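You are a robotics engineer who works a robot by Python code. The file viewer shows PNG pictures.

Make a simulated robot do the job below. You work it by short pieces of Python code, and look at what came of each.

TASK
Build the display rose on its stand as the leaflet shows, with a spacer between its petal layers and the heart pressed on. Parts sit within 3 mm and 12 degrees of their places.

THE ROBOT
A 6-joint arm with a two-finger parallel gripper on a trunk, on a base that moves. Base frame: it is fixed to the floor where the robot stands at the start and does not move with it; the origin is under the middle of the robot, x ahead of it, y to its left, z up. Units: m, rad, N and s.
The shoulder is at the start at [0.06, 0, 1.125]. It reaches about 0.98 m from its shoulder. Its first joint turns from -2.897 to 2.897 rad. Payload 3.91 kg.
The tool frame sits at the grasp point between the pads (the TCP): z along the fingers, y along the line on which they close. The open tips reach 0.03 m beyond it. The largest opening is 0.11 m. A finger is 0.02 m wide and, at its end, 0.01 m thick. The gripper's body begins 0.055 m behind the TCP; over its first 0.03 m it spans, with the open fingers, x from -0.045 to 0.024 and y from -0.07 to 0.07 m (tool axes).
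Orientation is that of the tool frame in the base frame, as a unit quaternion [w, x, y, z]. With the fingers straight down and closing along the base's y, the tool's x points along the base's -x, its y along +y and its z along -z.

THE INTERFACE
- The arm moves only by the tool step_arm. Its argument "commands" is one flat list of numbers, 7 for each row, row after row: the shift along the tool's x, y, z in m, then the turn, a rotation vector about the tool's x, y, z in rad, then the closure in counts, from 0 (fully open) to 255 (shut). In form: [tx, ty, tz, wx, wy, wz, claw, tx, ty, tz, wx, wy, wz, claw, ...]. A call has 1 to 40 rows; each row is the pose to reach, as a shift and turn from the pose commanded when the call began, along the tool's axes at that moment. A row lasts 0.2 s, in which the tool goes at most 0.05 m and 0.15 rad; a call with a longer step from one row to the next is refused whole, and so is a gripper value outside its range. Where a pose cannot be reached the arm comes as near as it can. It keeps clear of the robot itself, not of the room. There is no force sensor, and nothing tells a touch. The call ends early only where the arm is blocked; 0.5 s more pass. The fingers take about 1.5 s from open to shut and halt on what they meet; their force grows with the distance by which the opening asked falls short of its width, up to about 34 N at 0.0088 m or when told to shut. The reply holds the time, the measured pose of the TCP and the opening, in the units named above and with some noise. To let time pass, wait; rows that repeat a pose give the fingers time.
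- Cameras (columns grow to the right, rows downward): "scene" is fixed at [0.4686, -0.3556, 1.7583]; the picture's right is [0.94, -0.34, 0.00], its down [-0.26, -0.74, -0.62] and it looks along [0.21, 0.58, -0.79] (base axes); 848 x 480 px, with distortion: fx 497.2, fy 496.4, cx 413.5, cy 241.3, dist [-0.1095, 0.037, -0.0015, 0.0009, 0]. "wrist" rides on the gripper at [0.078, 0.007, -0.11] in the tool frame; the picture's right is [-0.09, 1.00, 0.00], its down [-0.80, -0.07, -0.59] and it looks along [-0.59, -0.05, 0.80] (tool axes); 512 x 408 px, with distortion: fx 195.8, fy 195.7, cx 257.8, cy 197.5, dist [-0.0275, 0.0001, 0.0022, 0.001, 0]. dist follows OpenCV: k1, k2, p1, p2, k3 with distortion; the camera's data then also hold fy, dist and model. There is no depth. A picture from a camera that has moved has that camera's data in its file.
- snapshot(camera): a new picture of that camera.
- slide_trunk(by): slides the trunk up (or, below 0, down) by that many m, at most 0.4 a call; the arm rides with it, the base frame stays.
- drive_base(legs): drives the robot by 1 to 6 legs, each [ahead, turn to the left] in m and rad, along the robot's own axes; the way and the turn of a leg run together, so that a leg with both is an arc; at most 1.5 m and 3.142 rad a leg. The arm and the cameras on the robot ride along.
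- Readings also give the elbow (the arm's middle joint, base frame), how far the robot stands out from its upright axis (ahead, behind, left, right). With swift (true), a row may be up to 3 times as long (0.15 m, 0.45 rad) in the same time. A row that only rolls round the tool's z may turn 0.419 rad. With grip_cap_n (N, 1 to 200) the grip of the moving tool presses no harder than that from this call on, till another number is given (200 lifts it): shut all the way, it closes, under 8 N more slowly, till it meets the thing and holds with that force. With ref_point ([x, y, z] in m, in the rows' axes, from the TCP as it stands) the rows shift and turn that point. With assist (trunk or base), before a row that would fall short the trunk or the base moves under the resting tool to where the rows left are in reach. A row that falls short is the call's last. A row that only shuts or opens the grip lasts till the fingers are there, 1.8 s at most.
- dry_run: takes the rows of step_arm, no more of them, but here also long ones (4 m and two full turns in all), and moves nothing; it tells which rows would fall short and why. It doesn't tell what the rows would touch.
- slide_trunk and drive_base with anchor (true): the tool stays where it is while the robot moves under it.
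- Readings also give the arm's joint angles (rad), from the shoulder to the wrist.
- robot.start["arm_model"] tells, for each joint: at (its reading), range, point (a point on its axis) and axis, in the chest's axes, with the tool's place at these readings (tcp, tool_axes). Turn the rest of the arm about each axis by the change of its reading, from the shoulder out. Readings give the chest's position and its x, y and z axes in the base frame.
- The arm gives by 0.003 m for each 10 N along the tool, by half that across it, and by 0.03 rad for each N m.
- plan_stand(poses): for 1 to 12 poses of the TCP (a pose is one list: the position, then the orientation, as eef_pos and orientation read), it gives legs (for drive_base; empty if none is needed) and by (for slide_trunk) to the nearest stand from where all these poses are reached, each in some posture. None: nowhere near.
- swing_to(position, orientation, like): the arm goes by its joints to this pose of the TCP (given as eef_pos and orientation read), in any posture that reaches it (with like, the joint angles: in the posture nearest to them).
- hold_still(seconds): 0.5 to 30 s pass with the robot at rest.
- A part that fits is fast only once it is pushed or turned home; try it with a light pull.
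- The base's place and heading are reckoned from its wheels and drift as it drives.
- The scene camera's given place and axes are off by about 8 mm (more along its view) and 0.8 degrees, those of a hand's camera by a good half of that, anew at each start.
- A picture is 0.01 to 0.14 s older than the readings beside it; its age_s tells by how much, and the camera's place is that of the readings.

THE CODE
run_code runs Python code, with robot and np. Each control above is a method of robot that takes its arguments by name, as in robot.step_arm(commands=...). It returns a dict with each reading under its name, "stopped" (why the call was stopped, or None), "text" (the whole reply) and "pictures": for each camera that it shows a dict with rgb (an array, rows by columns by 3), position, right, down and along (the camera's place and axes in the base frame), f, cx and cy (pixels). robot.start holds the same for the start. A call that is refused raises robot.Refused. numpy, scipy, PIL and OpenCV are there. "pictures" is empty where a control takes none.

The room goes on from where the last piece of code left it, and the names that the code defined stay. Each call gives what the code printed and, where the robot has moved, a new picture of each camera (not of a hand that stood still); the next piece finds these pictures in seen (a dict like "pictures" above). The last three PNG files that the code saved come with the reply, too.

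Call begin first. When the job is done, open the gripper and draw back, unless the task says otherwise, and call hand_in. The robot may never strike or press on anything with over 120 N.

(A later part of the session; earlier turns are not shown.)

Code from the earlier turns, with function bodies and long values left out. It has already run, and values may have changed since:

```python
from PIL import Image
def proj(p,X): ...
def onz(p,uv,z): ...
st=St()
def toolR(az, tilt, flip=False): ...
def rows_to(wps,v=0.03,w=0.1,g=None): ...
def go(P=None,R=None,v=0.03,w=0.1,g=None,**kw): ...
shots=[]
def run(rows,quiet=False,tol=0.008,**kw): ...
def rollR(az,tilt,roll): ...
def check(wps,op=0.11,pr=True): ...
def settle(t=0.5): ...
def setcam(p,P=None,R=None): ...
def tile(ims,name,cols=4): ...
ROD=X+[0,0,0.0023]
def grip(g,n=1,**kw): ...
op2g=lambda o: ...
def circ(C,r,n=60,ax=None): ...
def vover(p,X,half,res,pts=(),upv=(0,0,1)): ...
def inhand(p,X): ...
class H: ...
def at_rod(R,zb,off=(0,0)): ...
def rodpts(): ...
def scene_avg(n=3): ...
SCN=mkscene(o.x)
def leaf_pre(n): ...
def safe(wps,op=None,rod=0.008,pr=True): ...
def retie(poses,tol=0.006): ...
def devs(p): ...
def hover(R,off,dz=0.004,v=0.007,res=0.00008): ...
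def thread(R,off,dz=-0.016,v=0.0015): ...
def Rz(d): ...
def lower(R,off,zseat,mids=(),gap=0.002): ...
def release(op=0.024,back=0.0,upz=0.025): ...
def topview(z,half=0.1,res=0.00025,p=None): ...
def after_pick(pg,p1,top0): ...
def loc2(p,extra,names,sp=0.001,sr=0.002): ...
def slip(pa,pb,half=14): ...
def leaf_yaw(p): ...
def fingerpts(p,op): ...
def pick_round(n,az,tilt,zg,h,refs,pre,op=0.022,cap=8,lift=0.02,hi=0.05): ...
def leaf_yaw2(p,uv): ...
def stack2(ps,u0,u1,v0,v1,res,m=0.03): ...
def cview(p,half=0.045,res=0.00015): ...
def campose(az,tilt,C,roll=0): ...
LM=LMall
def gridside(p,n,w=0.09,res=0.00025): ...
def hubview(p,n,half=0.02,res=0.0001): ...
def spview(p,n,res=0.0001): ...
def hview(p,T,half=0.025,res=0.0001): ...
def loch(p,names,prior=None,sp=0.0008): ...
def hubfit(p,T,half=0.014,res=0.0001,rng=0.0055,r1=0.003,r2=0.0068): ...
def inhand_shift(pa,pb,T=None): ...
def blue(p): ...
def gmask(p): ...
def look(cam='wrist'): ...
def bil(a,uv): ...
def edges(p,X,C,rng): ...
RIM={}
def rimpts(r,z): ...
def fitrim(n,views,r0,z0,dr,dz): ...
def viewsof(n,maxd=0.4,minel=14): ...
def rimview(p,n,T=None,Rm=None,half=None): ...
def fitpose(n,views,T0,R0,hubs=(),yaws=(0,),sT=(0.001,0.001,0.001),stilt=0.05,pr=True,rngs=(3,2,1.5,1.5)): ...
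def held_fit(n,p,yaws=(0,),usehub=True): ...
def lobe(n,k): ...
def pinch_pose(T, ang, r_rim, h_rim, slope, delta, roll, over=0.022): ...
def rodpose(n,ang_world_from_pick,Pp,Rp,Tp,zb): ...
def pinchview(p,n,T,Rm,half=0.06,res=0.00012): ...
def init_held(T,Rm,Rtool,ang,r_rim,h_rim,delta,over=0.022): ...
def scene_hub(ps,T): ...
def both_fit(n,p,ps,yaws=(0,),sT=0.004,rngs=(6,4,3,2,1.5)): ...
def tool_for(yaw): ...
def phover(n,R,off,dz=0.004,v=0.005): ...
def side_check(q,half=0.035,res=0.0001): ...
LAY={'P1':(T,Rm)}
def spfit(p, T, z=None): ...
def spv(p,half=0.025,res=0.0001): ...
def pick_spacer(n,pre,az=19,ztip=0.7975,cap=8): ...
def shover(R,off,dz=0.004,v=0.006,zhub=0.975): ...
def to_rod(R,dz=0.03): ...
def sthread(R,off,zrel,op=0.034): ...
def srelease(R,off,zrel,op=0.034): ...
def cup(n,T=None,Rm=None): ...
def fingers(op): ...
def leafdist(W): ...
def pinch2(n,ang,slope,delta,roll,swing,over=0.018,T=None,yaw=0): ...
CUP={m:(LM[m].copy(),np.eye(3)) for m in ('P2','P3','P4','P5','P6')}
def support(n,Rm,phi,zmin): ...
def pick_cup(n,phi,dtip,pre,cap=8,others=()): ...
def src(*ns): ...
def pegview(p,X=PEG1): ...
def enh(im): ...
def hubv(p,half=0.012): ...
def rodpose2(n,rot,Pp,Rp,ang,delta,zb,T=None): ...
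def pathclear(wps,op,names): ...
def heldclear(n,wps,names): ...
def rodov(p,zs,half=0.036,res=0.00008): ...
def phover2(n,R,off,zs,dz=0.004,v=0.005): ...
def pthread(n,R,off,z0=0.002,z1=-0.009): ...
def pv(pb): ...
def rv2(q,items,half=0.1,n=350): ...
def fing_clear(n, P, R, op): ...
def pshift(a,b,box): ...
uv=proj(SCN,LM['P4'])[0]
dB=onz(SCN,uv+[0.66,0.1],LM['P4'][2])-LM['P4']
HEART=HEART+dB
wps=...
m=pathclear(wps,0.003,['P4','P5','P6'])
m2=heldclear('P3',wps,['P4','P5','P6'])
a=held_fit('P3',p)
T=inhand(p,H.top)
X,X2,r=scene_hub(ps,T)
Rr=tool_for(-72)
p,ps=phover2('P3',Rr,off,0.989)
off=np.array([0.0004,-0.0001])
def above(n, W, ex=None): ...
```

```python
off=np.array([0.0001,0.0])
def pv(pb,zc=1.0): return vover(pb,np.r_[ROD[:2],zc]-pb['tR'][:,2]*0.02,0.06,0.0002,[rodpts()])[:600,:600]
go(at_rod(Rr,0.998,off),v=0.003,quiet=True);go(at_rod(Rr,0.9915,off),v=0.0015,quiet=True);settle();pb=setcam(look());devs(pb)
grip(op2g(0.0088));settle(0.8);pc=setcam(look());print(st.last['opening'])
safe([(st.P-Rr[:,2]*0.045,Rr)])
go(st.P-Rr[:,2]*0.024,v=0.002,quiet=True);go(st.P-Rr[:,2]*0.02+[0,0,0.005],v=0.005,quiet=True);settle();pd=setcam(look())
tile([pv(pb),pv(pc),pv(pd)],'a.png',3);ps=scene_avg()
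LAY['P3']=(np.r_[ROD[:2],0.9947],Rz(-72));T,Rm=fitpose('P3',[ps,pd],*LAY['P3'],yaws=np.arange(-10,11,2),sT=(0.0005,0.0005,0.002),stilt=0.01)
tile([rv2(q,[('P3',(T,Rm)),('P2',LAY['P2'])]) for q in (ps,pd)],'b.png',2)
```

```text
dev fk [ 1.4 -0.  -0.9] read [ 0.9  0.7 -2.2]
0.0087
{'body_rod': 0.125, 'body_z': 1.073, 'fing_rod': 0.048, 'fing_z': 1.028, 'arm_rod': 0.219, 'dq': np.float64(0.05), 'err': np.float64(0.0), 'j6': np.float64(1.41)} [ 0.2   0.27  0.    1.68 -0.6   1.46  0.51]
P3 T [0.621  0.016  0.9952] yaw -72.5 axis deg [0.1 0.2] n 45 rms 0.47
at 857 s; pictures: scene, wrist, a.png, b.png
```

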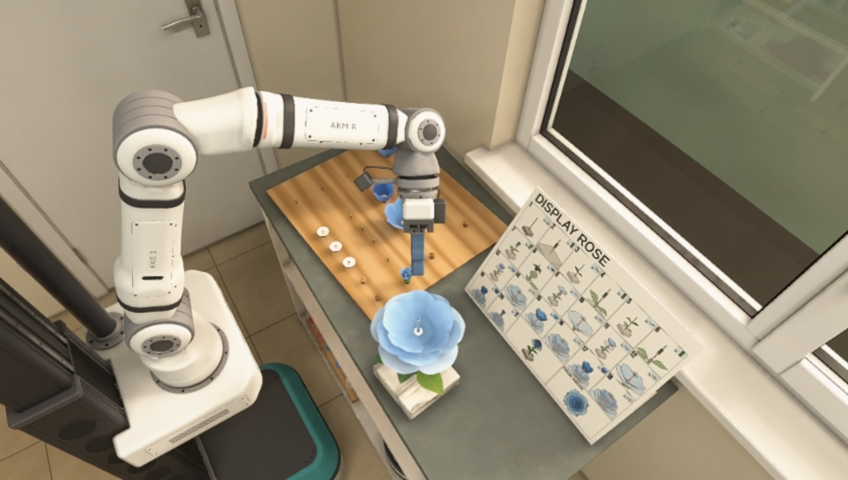

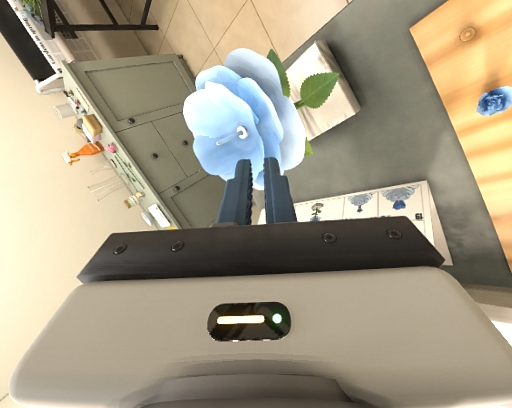

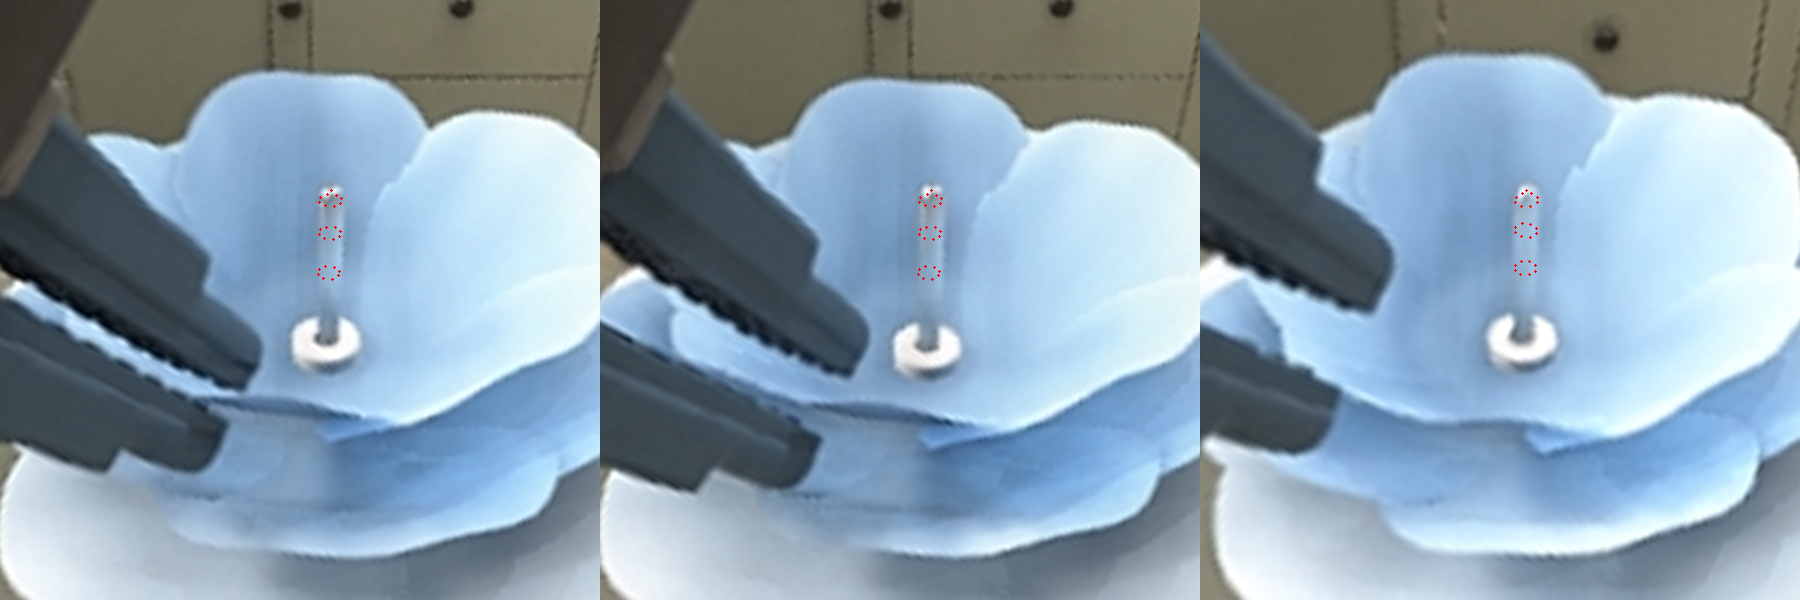

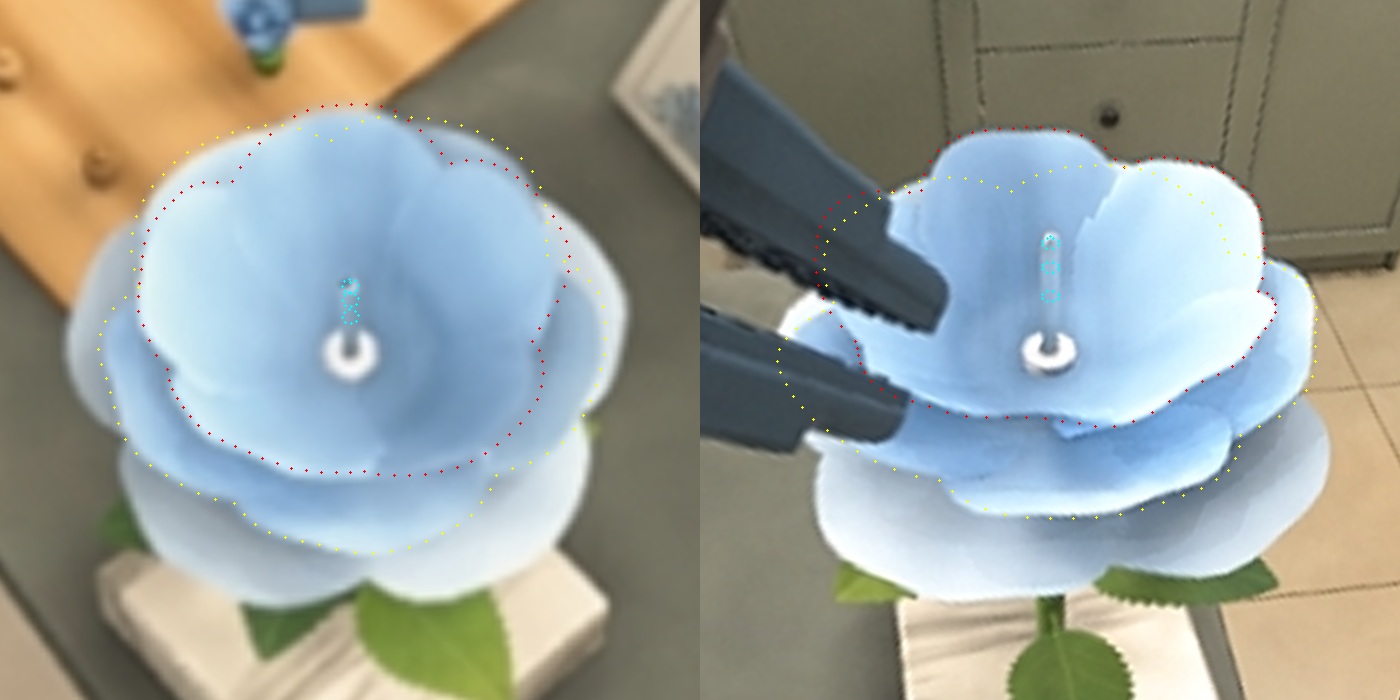

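```python
LAY['P3']=(np.r_[ROD[:2],0.995],Rz(-72.5));LM5=LM.pop('P5')
pre=[(st.P+[0,0.02,0.05],Rr),([0.61,0.2,1.11],rollR(-60,15,-50)),([0.58,0.31,1.02],toolR(19,0))]
pathclear(pre,0.04,['P4','P6'])
p2=pick_spacer('s3',pre,ztip=0.7985)
```

```text
{'P4': 0.184, 'P6': 0.23, 'heart': 0.163, 'rose': 0.047, 'leaf': 0.243}
{'body_rod': 0.176, 'body_z': 0.884, 'fing_rod': 0.093, 'fing_z': 0.798, 'arm_rod': 0.256, 'dq': np.float64(0.08), 'err': np.float64(0.0), 'j6': np.float64(0.54)} [-0.08  0.37  0.    2.23 -0.    0.54 -0.01]
loc ['s3', 's4', 's5'] [ 0.4  0.4 -0.5  0.2  0.  -0.3] rms 0.07
dev fk [ 0.2  0.5 -0.6] read [ 0.9  0.7 -0.9]
loc ['s3', 's5'] [-0.4  0.5  0.5  0.4  0.1 -0.4] rms 0.05
dev fk [0.  0.6 0.9] read [-1.4  1.3 -0.8]
[-0.6 -0.4 24.6]
0.029
0.029
at 871 s; pictures: scene, wrist, b.png
```

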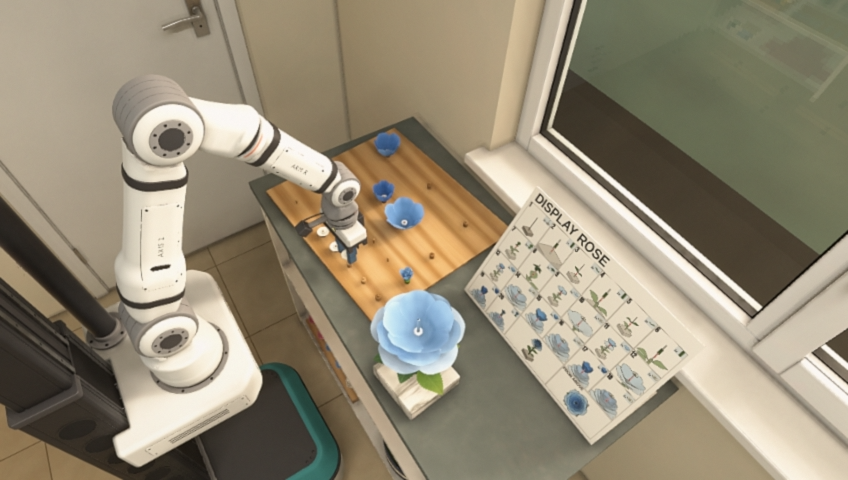

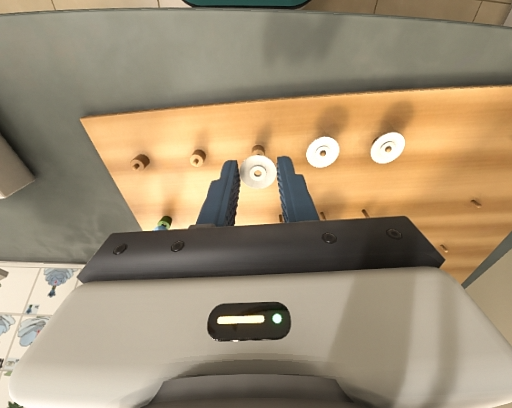

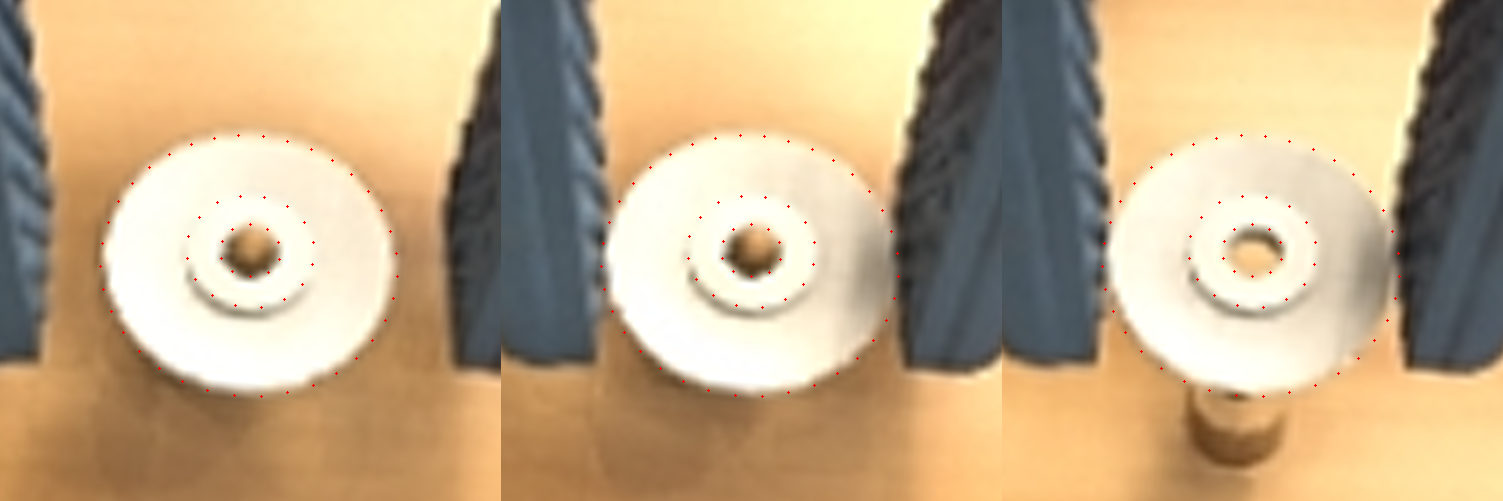

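```python
Rr=toolR(88,0);off=np.array([0.0006,-0.0001]);to_rod(Rr);p,ps=shover(Rr,off,zhub=0.995)
```

```text
{'body_rod': 0.115, 'body_z': 0.946, 'fing_rod': 0.03, 'fing_z': 0.861, 'arm_rod': 0.205, 'dq': np.float64(0.15), 'err': np.float64(0.0), 'j6': np.float64(0.71)} [ 0.64  0.17  0.    1.66 -0.    1.31 -1.94]
dev fk [ 0.2 -0.9  0.2] read [-1.1 -0.7 -1.3]
at 879 s; pictures: scene, wrist, a.png
```

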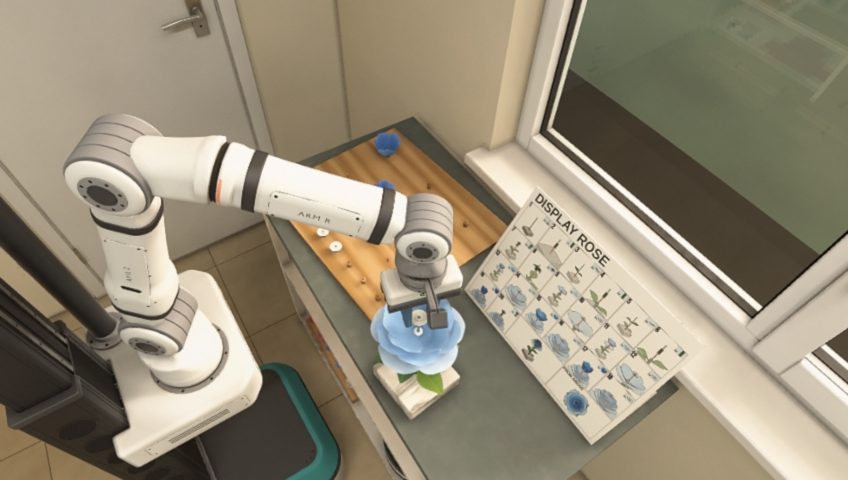

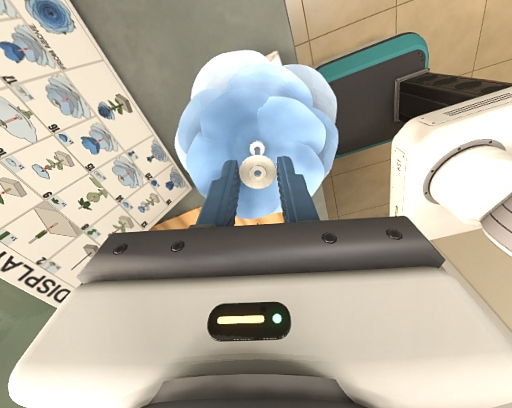

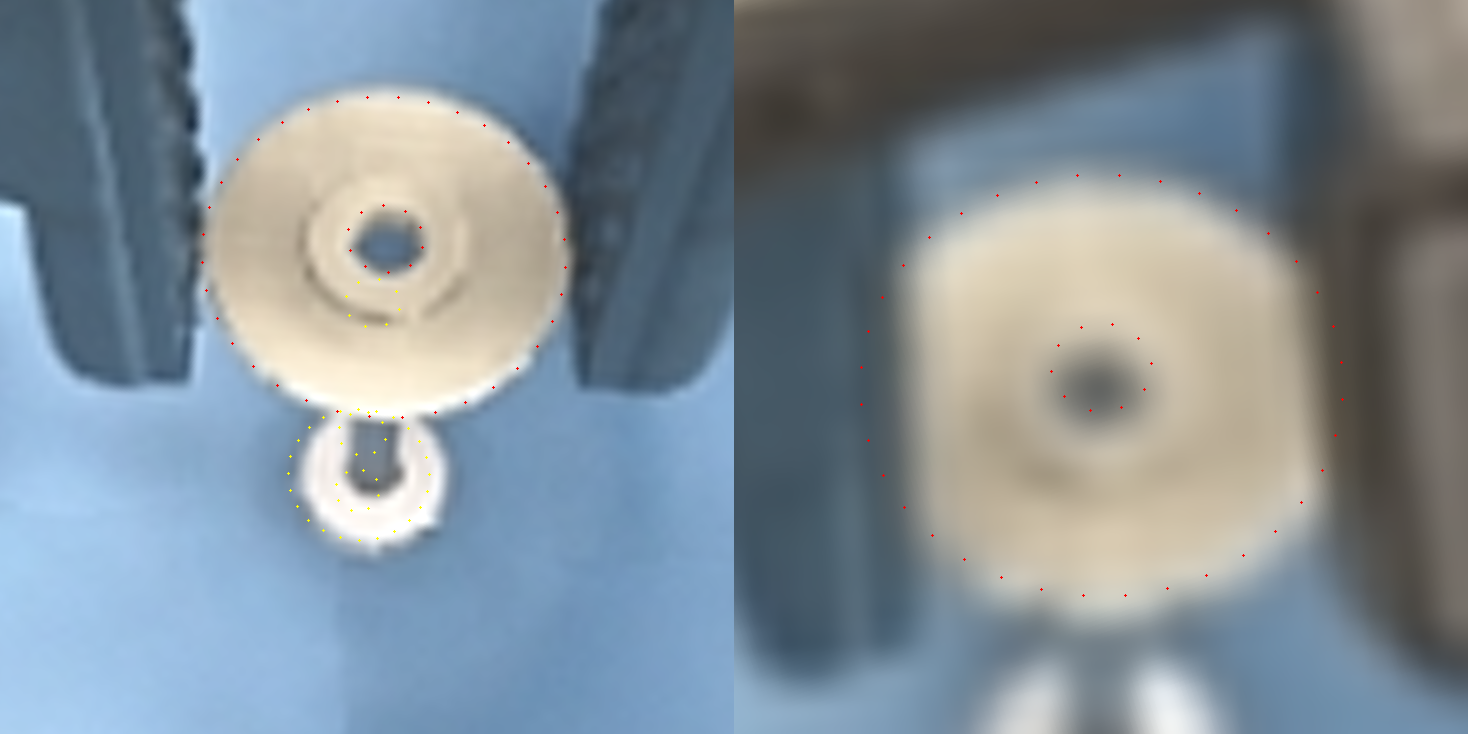

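```python
off=np.array([0.0012,0.0005]);p,ps=shover(Rr,off,0.002,v=0.002,zhub=0.995)
```

```text
dev fk [0.6 0.1 0.2] read [-0.4  1.3 -1.7]
at 880 s; pictures: scene, wrist, a.png
```

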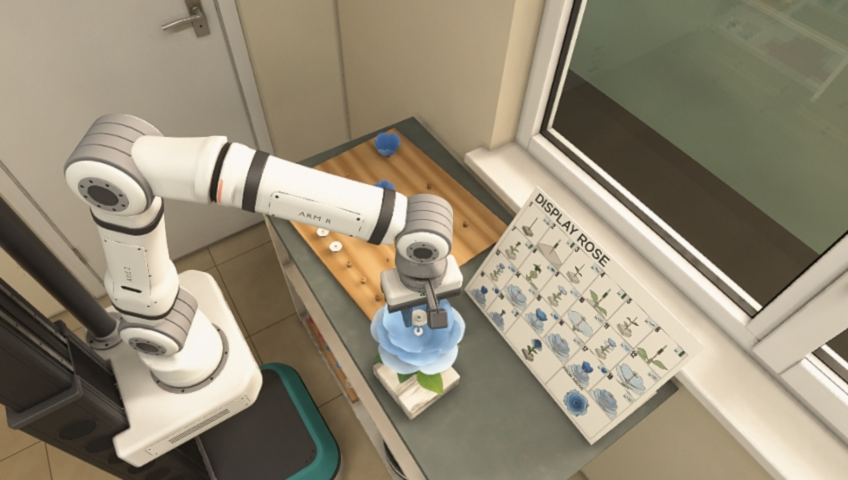

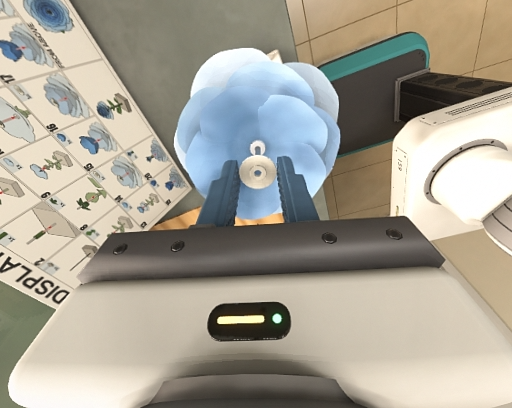

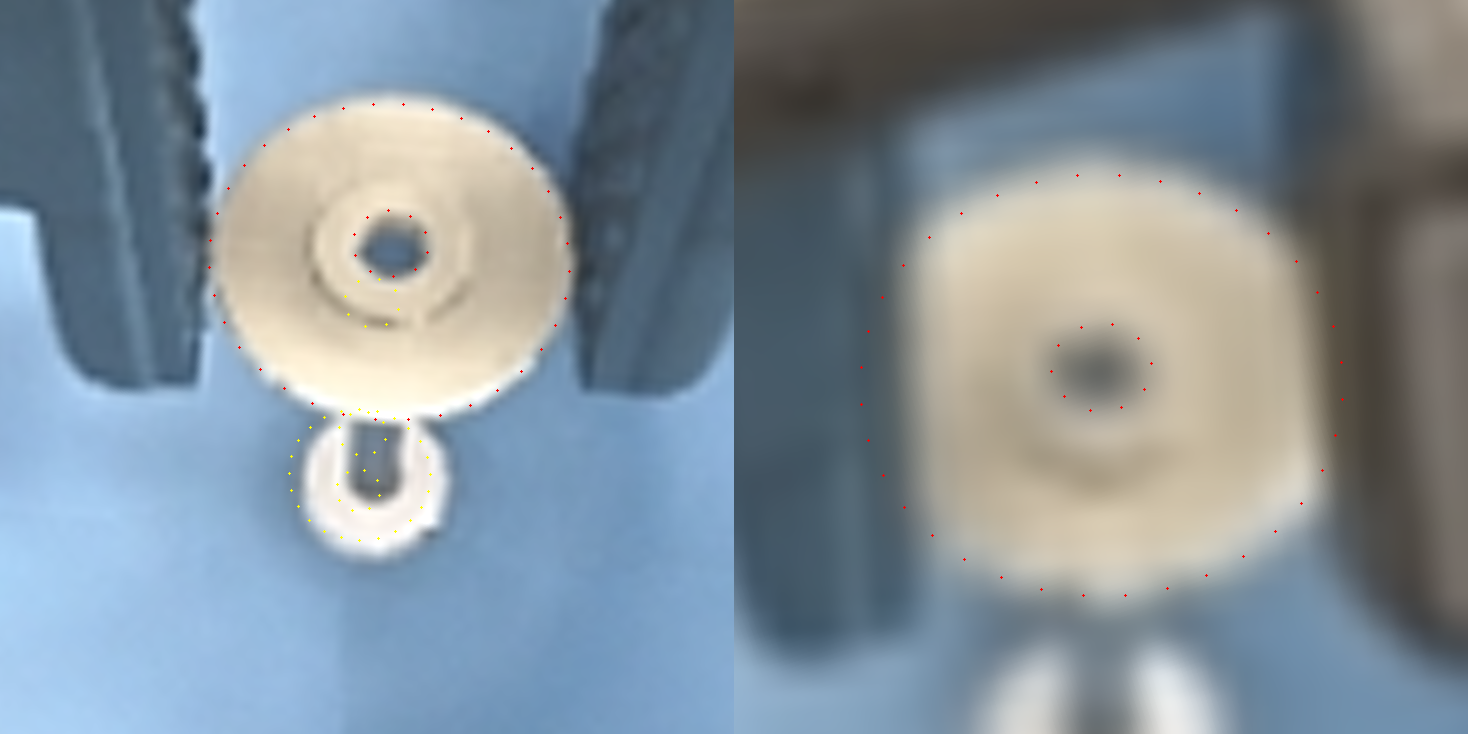

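```python
off=np.array([0.0012,0.0003]);pa=sthread(Rr,off,1.0);Image.fromarray(spv(pa)).save('a.png')
for z in (1.002,1.004,1.006): print(z,[round(above('P3',at_rod(Rr,z,off)+fingers(0.034)@Rr.T,e),4) for e in (1.6,2.1)])
```

```text
[(0.86, [0.12, 1.34]), (1.0, [0.11, 0.05]), (1.0, [-0.05, 0.05])] 0.029
1.002 [-0.0026, 0.0012]
1.004 [-0.0006, 0.0032]
1.006 [0.0014, 0.0052]
at 884 s; pictures: scene, wrist, a.png
```

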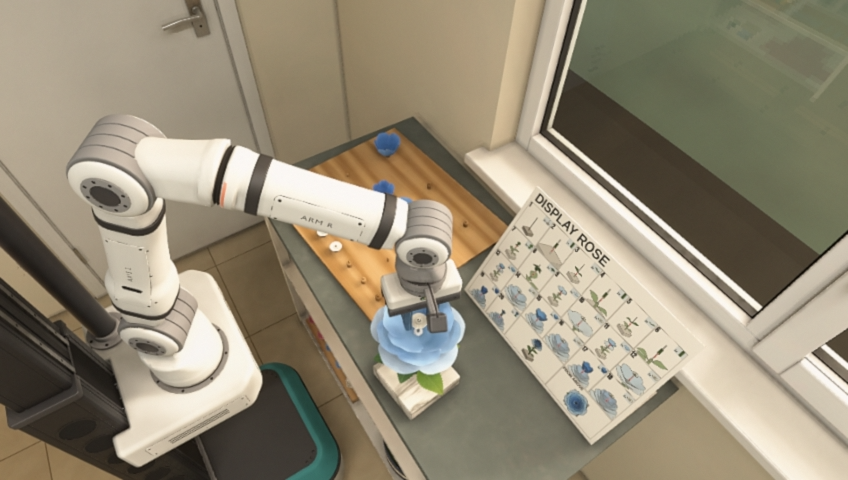

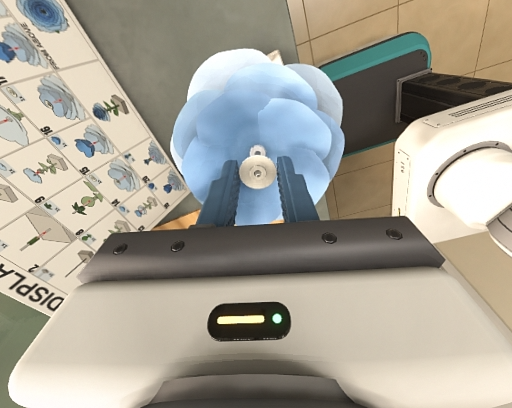

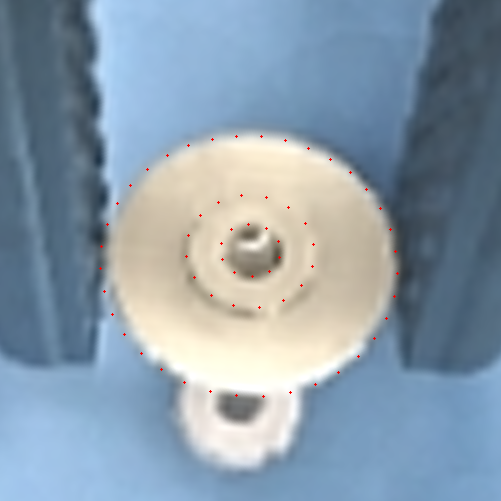

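```python
off=np.array([0.0007,0.0]);ims=srelease(Rr,off,1.0045);tile(ims,'a.png',3);pd=shots[-1]
T,Rm=fitpose('P3',[pd],*LAY['P3'],yaws=np.arange(-10,11,2),sT=(0.001,0.001,0.001),stilt=0.02)
Image.fromarray(rv2(pd,[('P3',(T,Rm))])).save('b.png')
for phi in range(0,181,4):
    sp=support('P4',np.eye(3),phi,0.028);print(phi,(sp[:,0].sum()*1000).round(1),(sp*1000).round(0).tolist()) if sp[:,0].sum()<0.0945 else None
```

```text
dev fk [ 0.4 -0.2  0.6] read [ 0.1 -0.3  0.2]
P3 T [0.6214 0.0147 0.9944] yaw -68.3 axis deg [0.3 0.3] n 8 rms 0.59
0 94.3 [[47.0, 0.0, 42.0], [47.0, -9.0, 34.0]]
36 94.1 [[46.0, -6.0, 35.0], [48.0, 3.0, 39.0]]
40 93.8 [[46.0, 6.0, 37.0], [48.0, 3.0, 40.0]]
44 93.9 [[46.0, 6.0, 38.0], [48.0, 7.0, 40.0]]
48 93.8 [[47.0, 7.0, 39.0], [47.0, 7.0, 40.0]]
52 93.6 [[47.0, 3.0, 39.0], [47.0, 7.0, 41.0]]
56 93.6 [[47.0, 3.0, 40.0], [46.0, 3.0, 40.0]]
60 93.6 [[47.0, 3.0, 40.0], [46.0, 3.0, 39.0]]
64 93.3 [[47.0, 0.0, 40.0], [46.0, 6.0, 39.0]]
68 93.0 [[48.0, 3.0, 41.0], [45.0, 6.0, 37.0]]
72 92.9 [[48.0, 7.0, 40.0], [45.0, 10.0, 37.0]]
76 93.7 [[48.0, 3.0, 40.0], [45.0, -10.0, 39.0]]
108 93.8 [[46.0, 10.0, 36.0], [48.0, 3.0, 40.0]]
112 94.5 [[47.0, 10.0, 37.0], [48.0, -3.0, 39.0]]
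172 94.4 [[47.0, -9.0, 38.0], [47.0, 0.0, 41.0]]
176 93.8 [[47.0, -10.0, 37.0], [47.0, -0.0, 41.0]]
180 94.3 [[47.0, 9.0, 34.0], [47.0, -0.0, 42.0]]
at 889 s; pictures: scene, wrist, a.png, b.png
```

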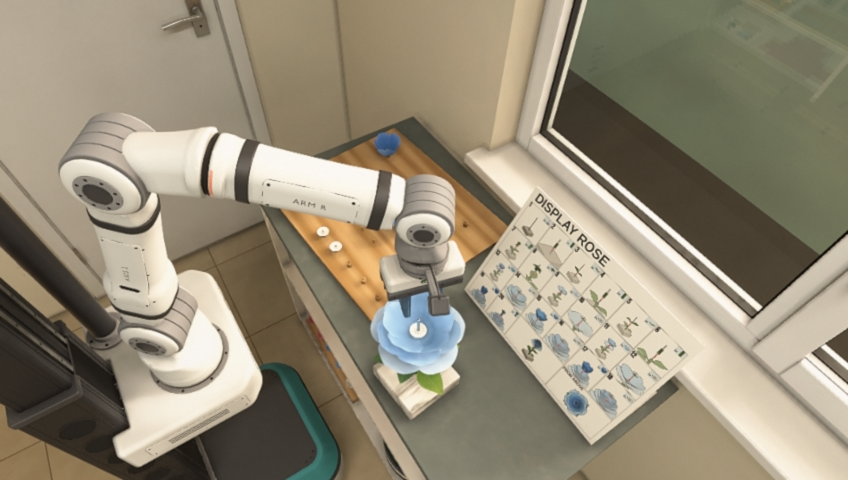

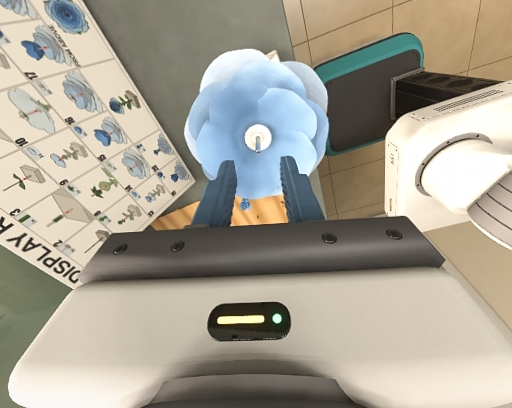

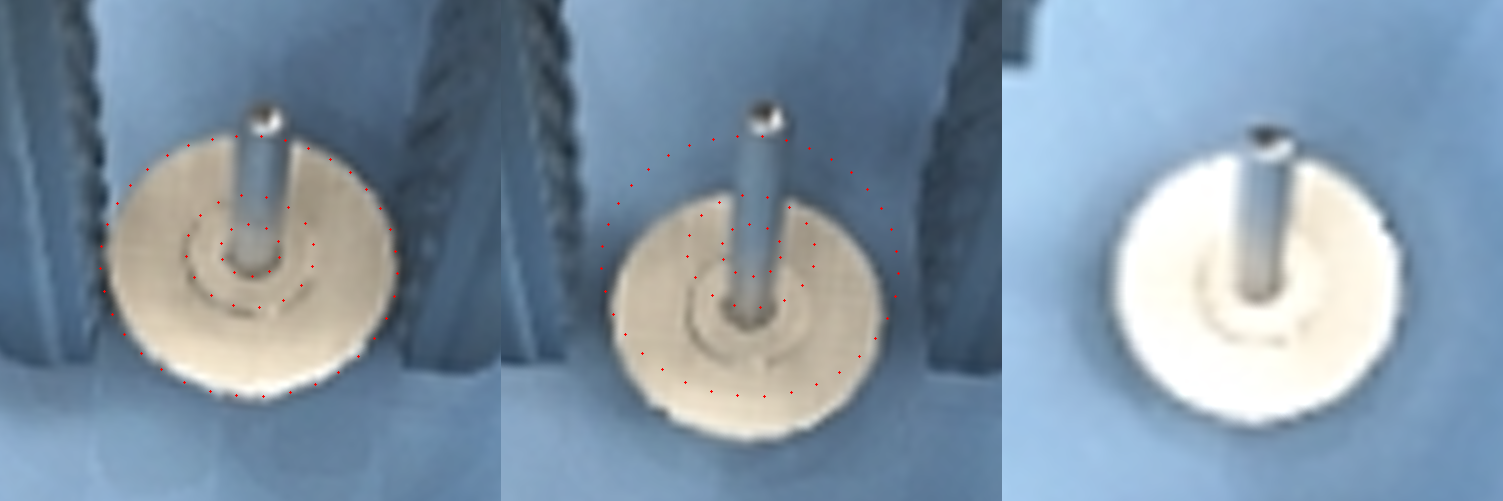

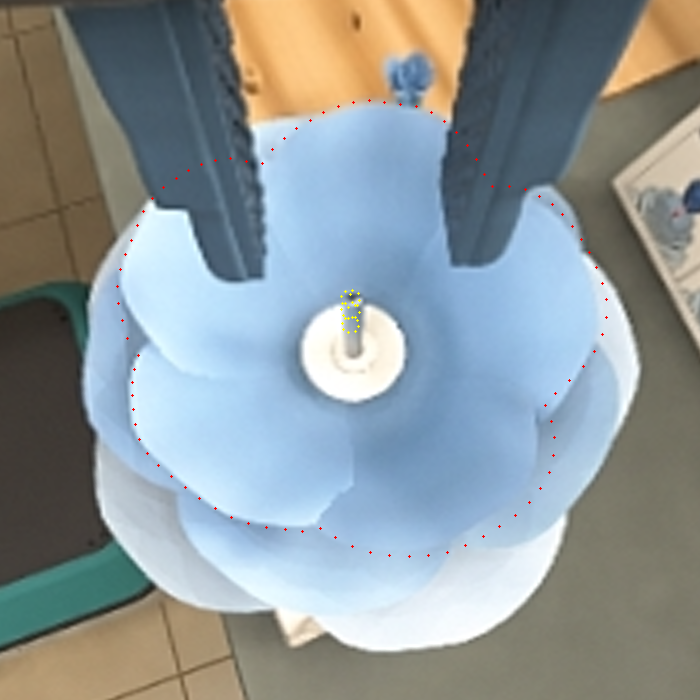

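```python
pre=[([0.62,0.2,1.11],toolR(45,0)),([0.70,0.36,1.02],toolR(-10,0))]
pg,a=pick_cup('P4',72,0.030,pre,others=('P6',));Image.fromarray(a).save('a.png');print(st.last['opening'])
```

```text
[[0.0481 0.0068 0.0405]
 [0.0448 0.0095 0.0373]] 0.09286713969418975
{'body_rod': 0.121, 'body_z': 0.921, 'fing_rod': 0.062, 'fing_z': 0.836, 'arm_rod': 0.212, 'dq': np.float64(0.15), 'err': np.float64(0.0), 'j6': np.float64(0.89)} [-0.12  0.63  0.    1.62 -0.    0.89  0.67]
dev fk [ 0.3 -0.  -0. ] read [-1.  -0.9 -1.6]
loch [-0.7  0.5 -1.  -0.1  0.2  1.1] [ 0.8  0.1 -0.5 -0.4] hub in tool [-0.8 -1.8 87. ] [255.98 144.01]
dev fk [ 0.2 -0.7  0.2] read [-1.   1.3 -1. ]
loch [-1.1  0.2 -1.3 -0.5  0.2  1.1] [ 0.6 -0.  -0.5 -0.4] hub in tool [-0.4 -1.2 59.6] [256.42 154.5 ]
P4 T [0.7279 0.4005 0.8049] yaw -0.0 axis deg [-0.1 -0.2] n 67 rms 0.18
in hand [-0.6 -1.4 60.3] [ 0.0012 -0.005  -1.    ]
0.1036
at 899 s; pictures: scene, wrist, a.png
```

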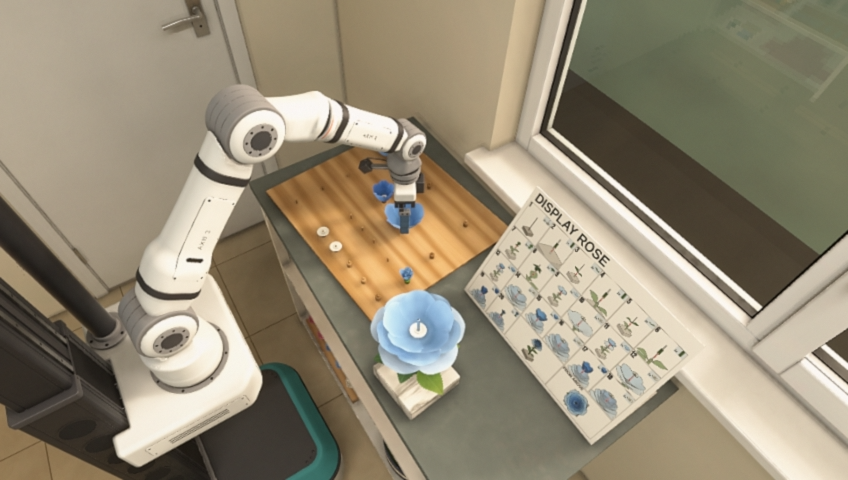

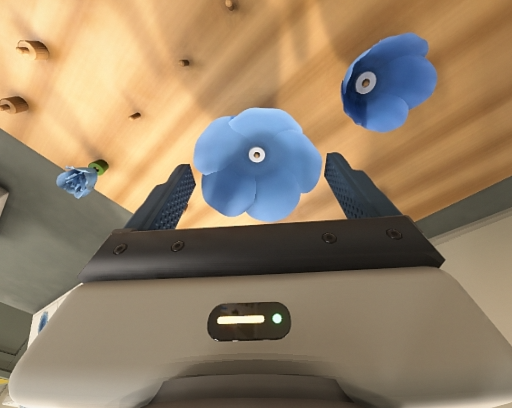

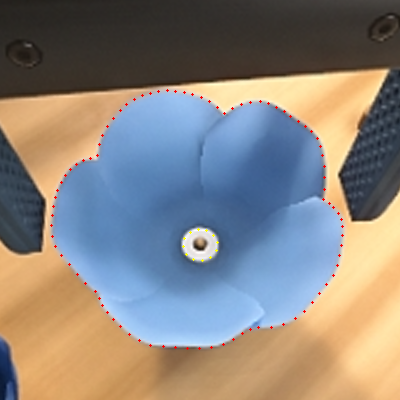

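```python
def close_cup(n,pg,w,cap=7):
    a0=rimview(pg,n,inhand(pg,H.top),pg['tR']@H.R)
    for o in (w+0.005,w+0.001,w-0.003):
        r=grip(op2g(o),grip_cap_n=cap);print(round(o,4),r['opening'])
    r=grip(255,grip_cap_n=cap);r=settle(0.6);print(r['opening'])
    p1=look();setcam(p1,p1['cP']+(pg['tP']-pg['cP']),pg['tR']);a1=held_fit(n,p1)
    go(st.P+[0,0,0.004],v=0.001,quiet=True);settle(2.0);p2=look();setcam(p2,p2['cP']+(pg['tP']-pg['cP']),pg['tR']);a2=held_fit(n,p2);print(st.last['opening'])
    tile([a0,a1,a2],'a.png',3)
close_cup('P4',pg,0.0929)
```

```text
0.0979 0.098
0.0939 0.0958
0.0899 0.0912
0.0908
P4 T [0.7283 0.3996 0.8052] yaw -0.1 axis deg [-0.5 -0.2] n 56 rms 0.2
in hand [-1.2 -2.1 60. ] [ 0.0067 -0.0063 -1.    ]
P4 T [0.7283 0.3997 0.8093] yaw -0.2 axis deg [-0.4 -0.3] n 56 rms 0.19
in hand [-1.2 -2.  59.9] [ 0.0056 -0.0071 -1.    ]
0.0908
at 907 s; pictures: scene, wrist, a.png
```

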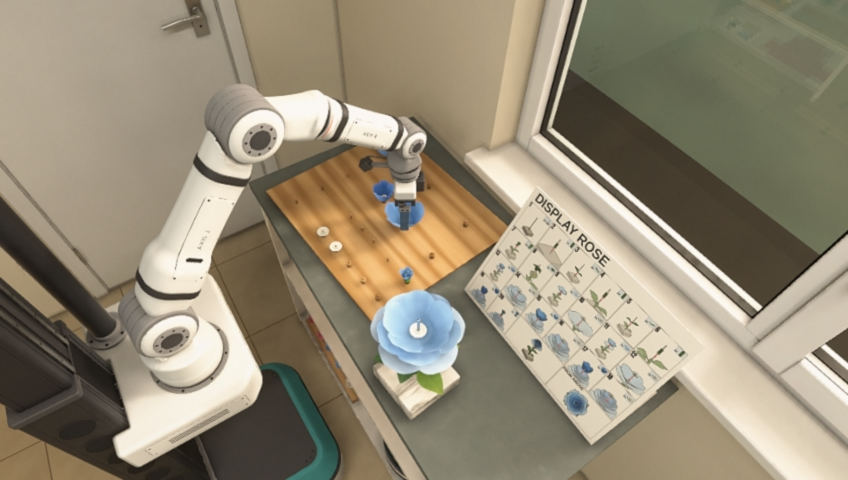

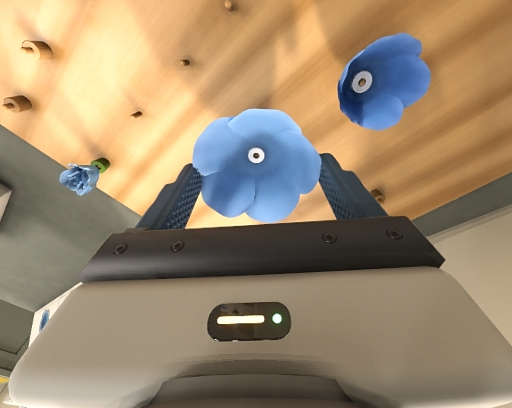

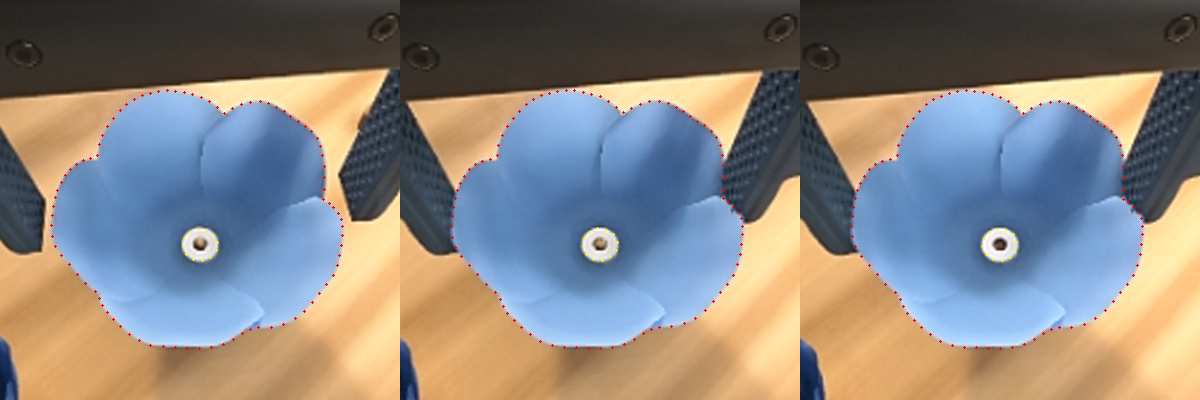

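```python
go(st.P+[0,0,0.010],v=0.002,quiet=True);go(st.P+[0,0,0.05],v=0.01,quiet=True);settle(1.0);p3=setcam(look());a3=held_fit('P4',p3);LM.pop('P4')
Rr=tool_for(36);Pv=at_rod(Rr,ROD[2]+0.02)-Rr[:,0]*0.04
wps=[(np.r_[st.P[:2],1.02],st.R),([0.67,0.2,1.15],tool_for(20)),(Pv+[0,0,0.03],Rr),(Pv,Rr)]
safe(wps+[(at_rod(Rr,1.0),Rr)],0.091);m=pathclear(wps,0.091,['P6']);m2=heldclear('P4',wps,['P6']);assert min(m.values())>0.012 and min(m2.values())>0.012
run(rows_to(wps,0.015,0.05),quiet=True);settle(1.0);p=setcam(look());devs(p);a=held_fit('P4',p)
def rodov2(p,zs,half=0.024,res=0.00006):
    return vover(p,np.r_[ROD[:2],(ROD[2]+zs)/2-0.002],half,res,[np.vstack([circ(ROD-[0,0,0.0023],0.0023,12),circ(np.r_[ROD[:2],zs],0.0023,8),circ(np.r_[ROD[:2],zs-0.002],0.0145,36),circ(np.r_[ROD[:2],zs],0.0063,16)])],-p['tR'][:,0])
Image.fromarray(rodov2(p,0.9995)).save('b.png');tile([a3,a],'a.png',2)
```

```text
P4 T [0.7297 0.3995 0.8705] yaw -0.2 axis deg [-0.6 -0.3] n 55 rms 0.21
in hand [-1.4 -2.  60. ] [ 0.0083 -0.0081 -0.9999]
{'body_rod': 0.086, 'body_z': 1.015, 'fing_rod': 0.043, 'fing_z': 0.93, 'arm_rod': 0.176, 'dq': np.float64(0.1), 'err': np.float64(0.0), 'j6': np.float64(1.1)} [ 0.63  0.18  0.    1.73 -0.01  1.23 -0.71]
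{'P6': 0.08, 'heart': 0.117, 'rose': 0.059, 'leaf': 0.194}
held {'P6': 0.071, 'heart': 0.123, 'rose': 0.027, 'leaf': 0.188}
dev fk [ 1.4 -0.4  0.2] read [ 0.9  0.2 -0.4]
P4 T [0.6583 0.0287 1.0623] yaw 35.6 axis deg [0.5 0.5] n 30 rms 0.55
in hand [-0.7 -2.1 58.8] [-0.0029 -0.0028 -1.    ]
at 920 s; pictures: scene, wrist, b.png, a.png
```

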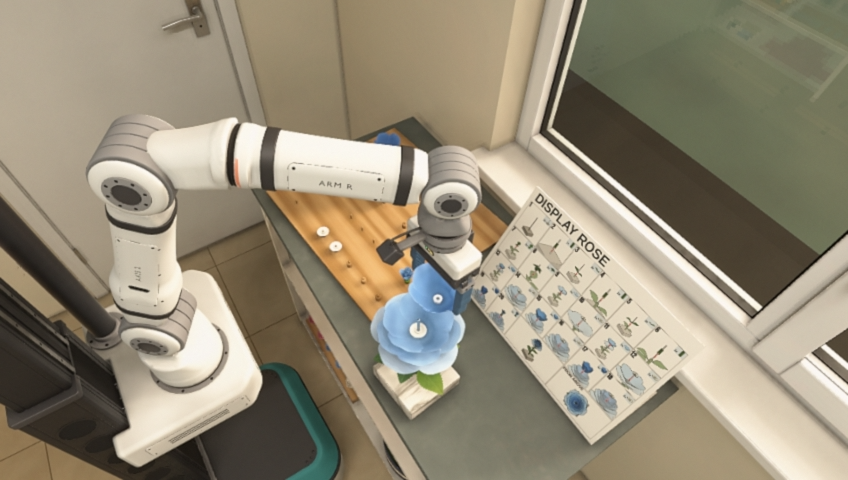

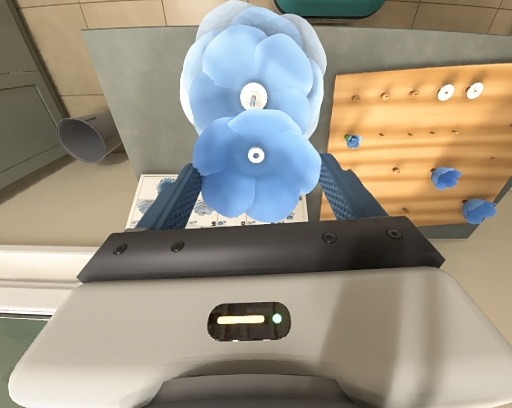

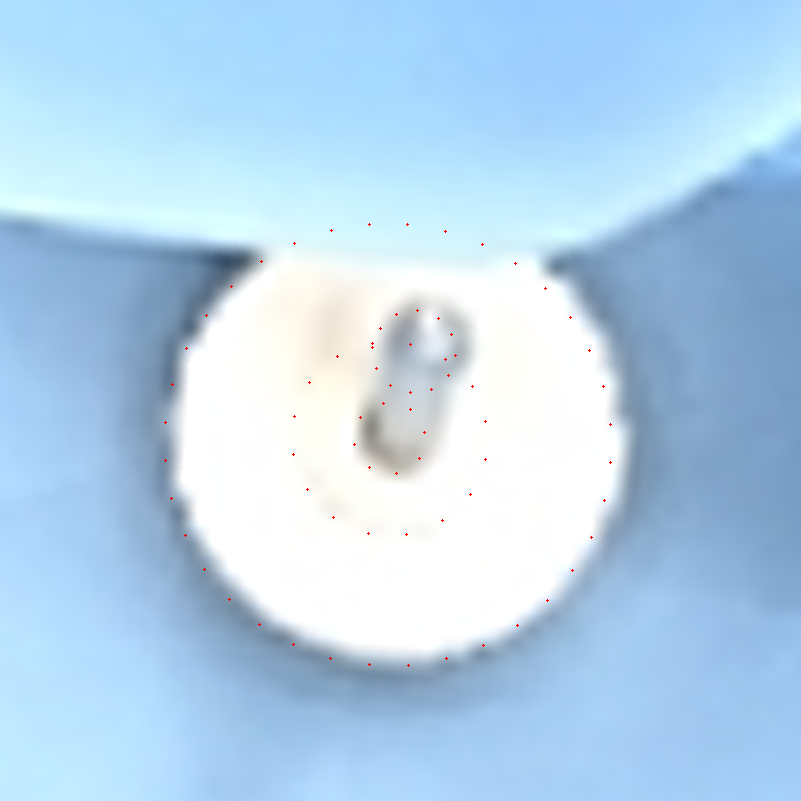

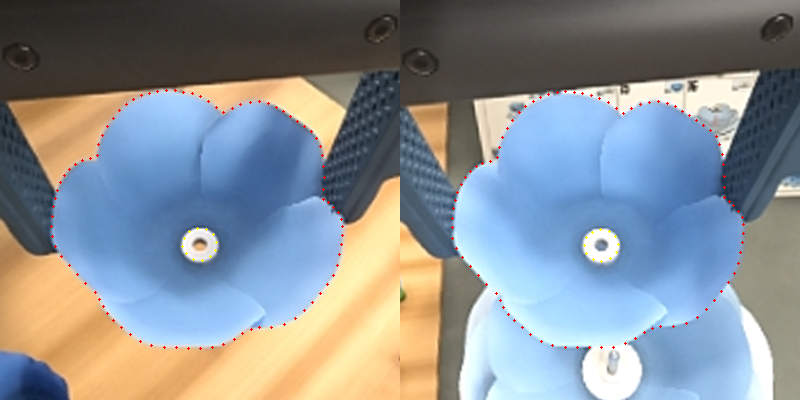

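```python
H.top=np.array([-0.0014,-0.002,0.060]);H.R=Rr.T@Rz(36);H.ax=H.R[:,2].copy();off=np.array([0.0009,-0.0006])
def chover(n,R,off,dz=0.004,v=0.005):
    go(at_rod(R,ROD[2]+dz,off),R,v=v,quiet=True);settle(1.0);p=setcam(look());devs(p);ps=scene_avg()
    T=inhand(p,H.top);X,X2,r=scene_hub(ps,T);C=np.r_[ROD[:2],T[2]];print('scene hub - rod mm',((X-C)*1000).round(1),((X2-C)*1000).round(1))
    Xw=hubfit(p,T,rng=0.003)[0];print('wrist hub - model',((Xw-T)*1000).round(1))
    a=vover(p,T,0.0225,0.00006,[np.vstack([circ(T,0.007,16),T[None]])],-p['tR'][:,0])
    b=vover(ps,C,0.0225,0.00006,[np.vstack([circ(C,0.007,24),C[None]])]);m=min(len(a),len(b));tile([a[:m,:m],b[:m,:m]],'a.png',2)
    return p,ps
go(at_rod(Rr,ROD[2]+0.02,off),v=0.008,quiet=True);p,ps=chover('P4',Rr,off)
```

```text
dev fk [ 1.2 -0.1 -0.7] read [ 0.8  0.3 -0.5]
scene hub - rod mm [-0.3 -0.7  0. ] [ 0.  -0.5  0. ]
wrist hub - model [-0.  -0.2  0. ]
at 923 s; pictures: scene, wrist, a.png
```

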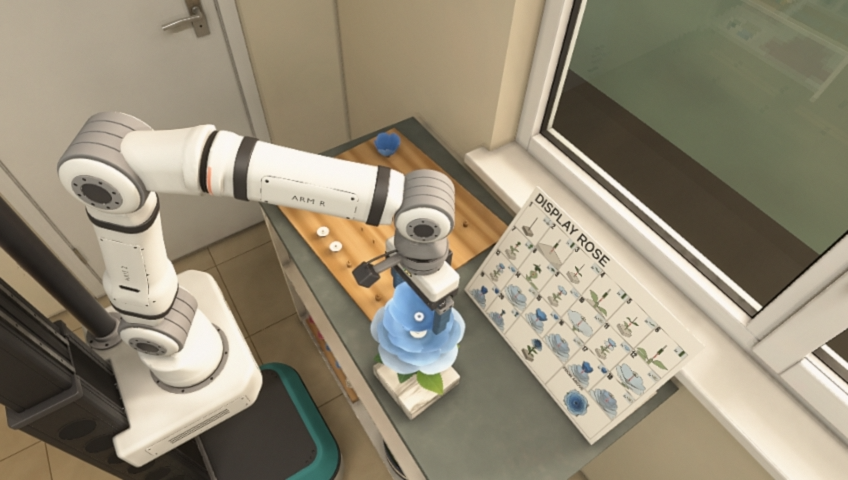

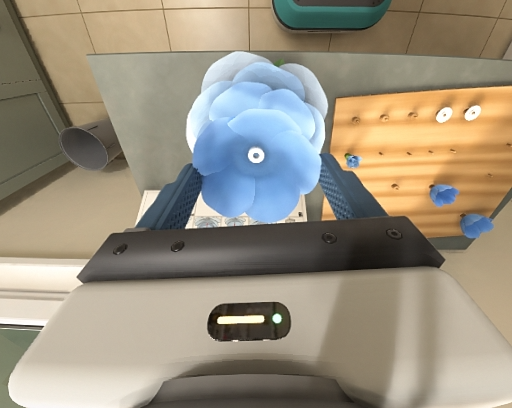

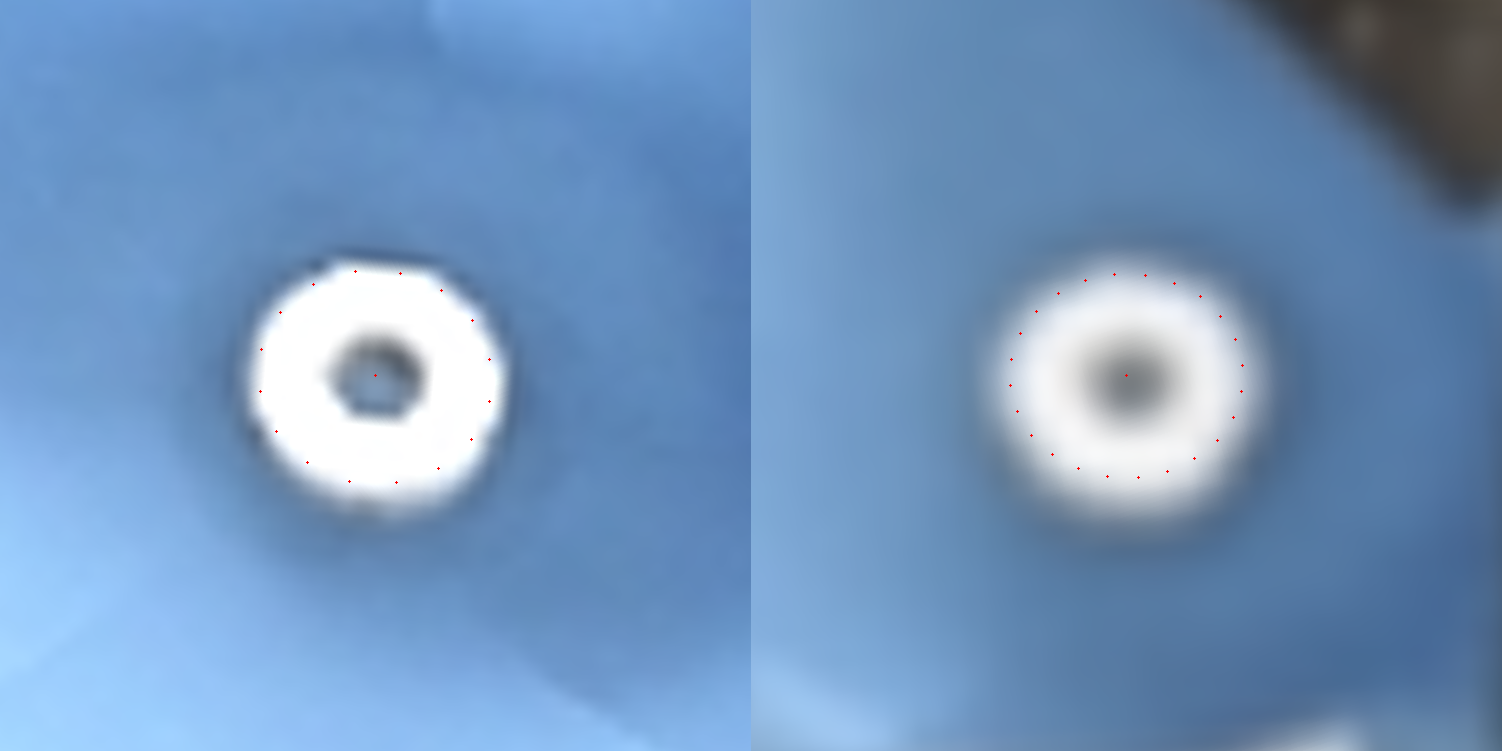

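```python
off=np.array([0.0009,-0.0003]);pb=pthread('P4',Rr,off,z1=-0.010)
for z in (1.000,1.002): print(z,[round(above('P3',at_rod(Rr,z,off)+fingers(op)@Rr.T,2.0),4) for op in (0.091,0.100)])
```

```text
dev fk [ 0.7 -0.1  0.5] read [ 0.6 -0.  -0. ]
[(0.84, [0.14, 1.43]), (1.0, [0.09, 0.01]), (1.0, [-0.04, 0.05])] 0.0908
1.0 [0.0077, 0.0069]
1.002 [0.0097, 0.0089]
at 928 s; pictures: scene, wrist, a.png
```

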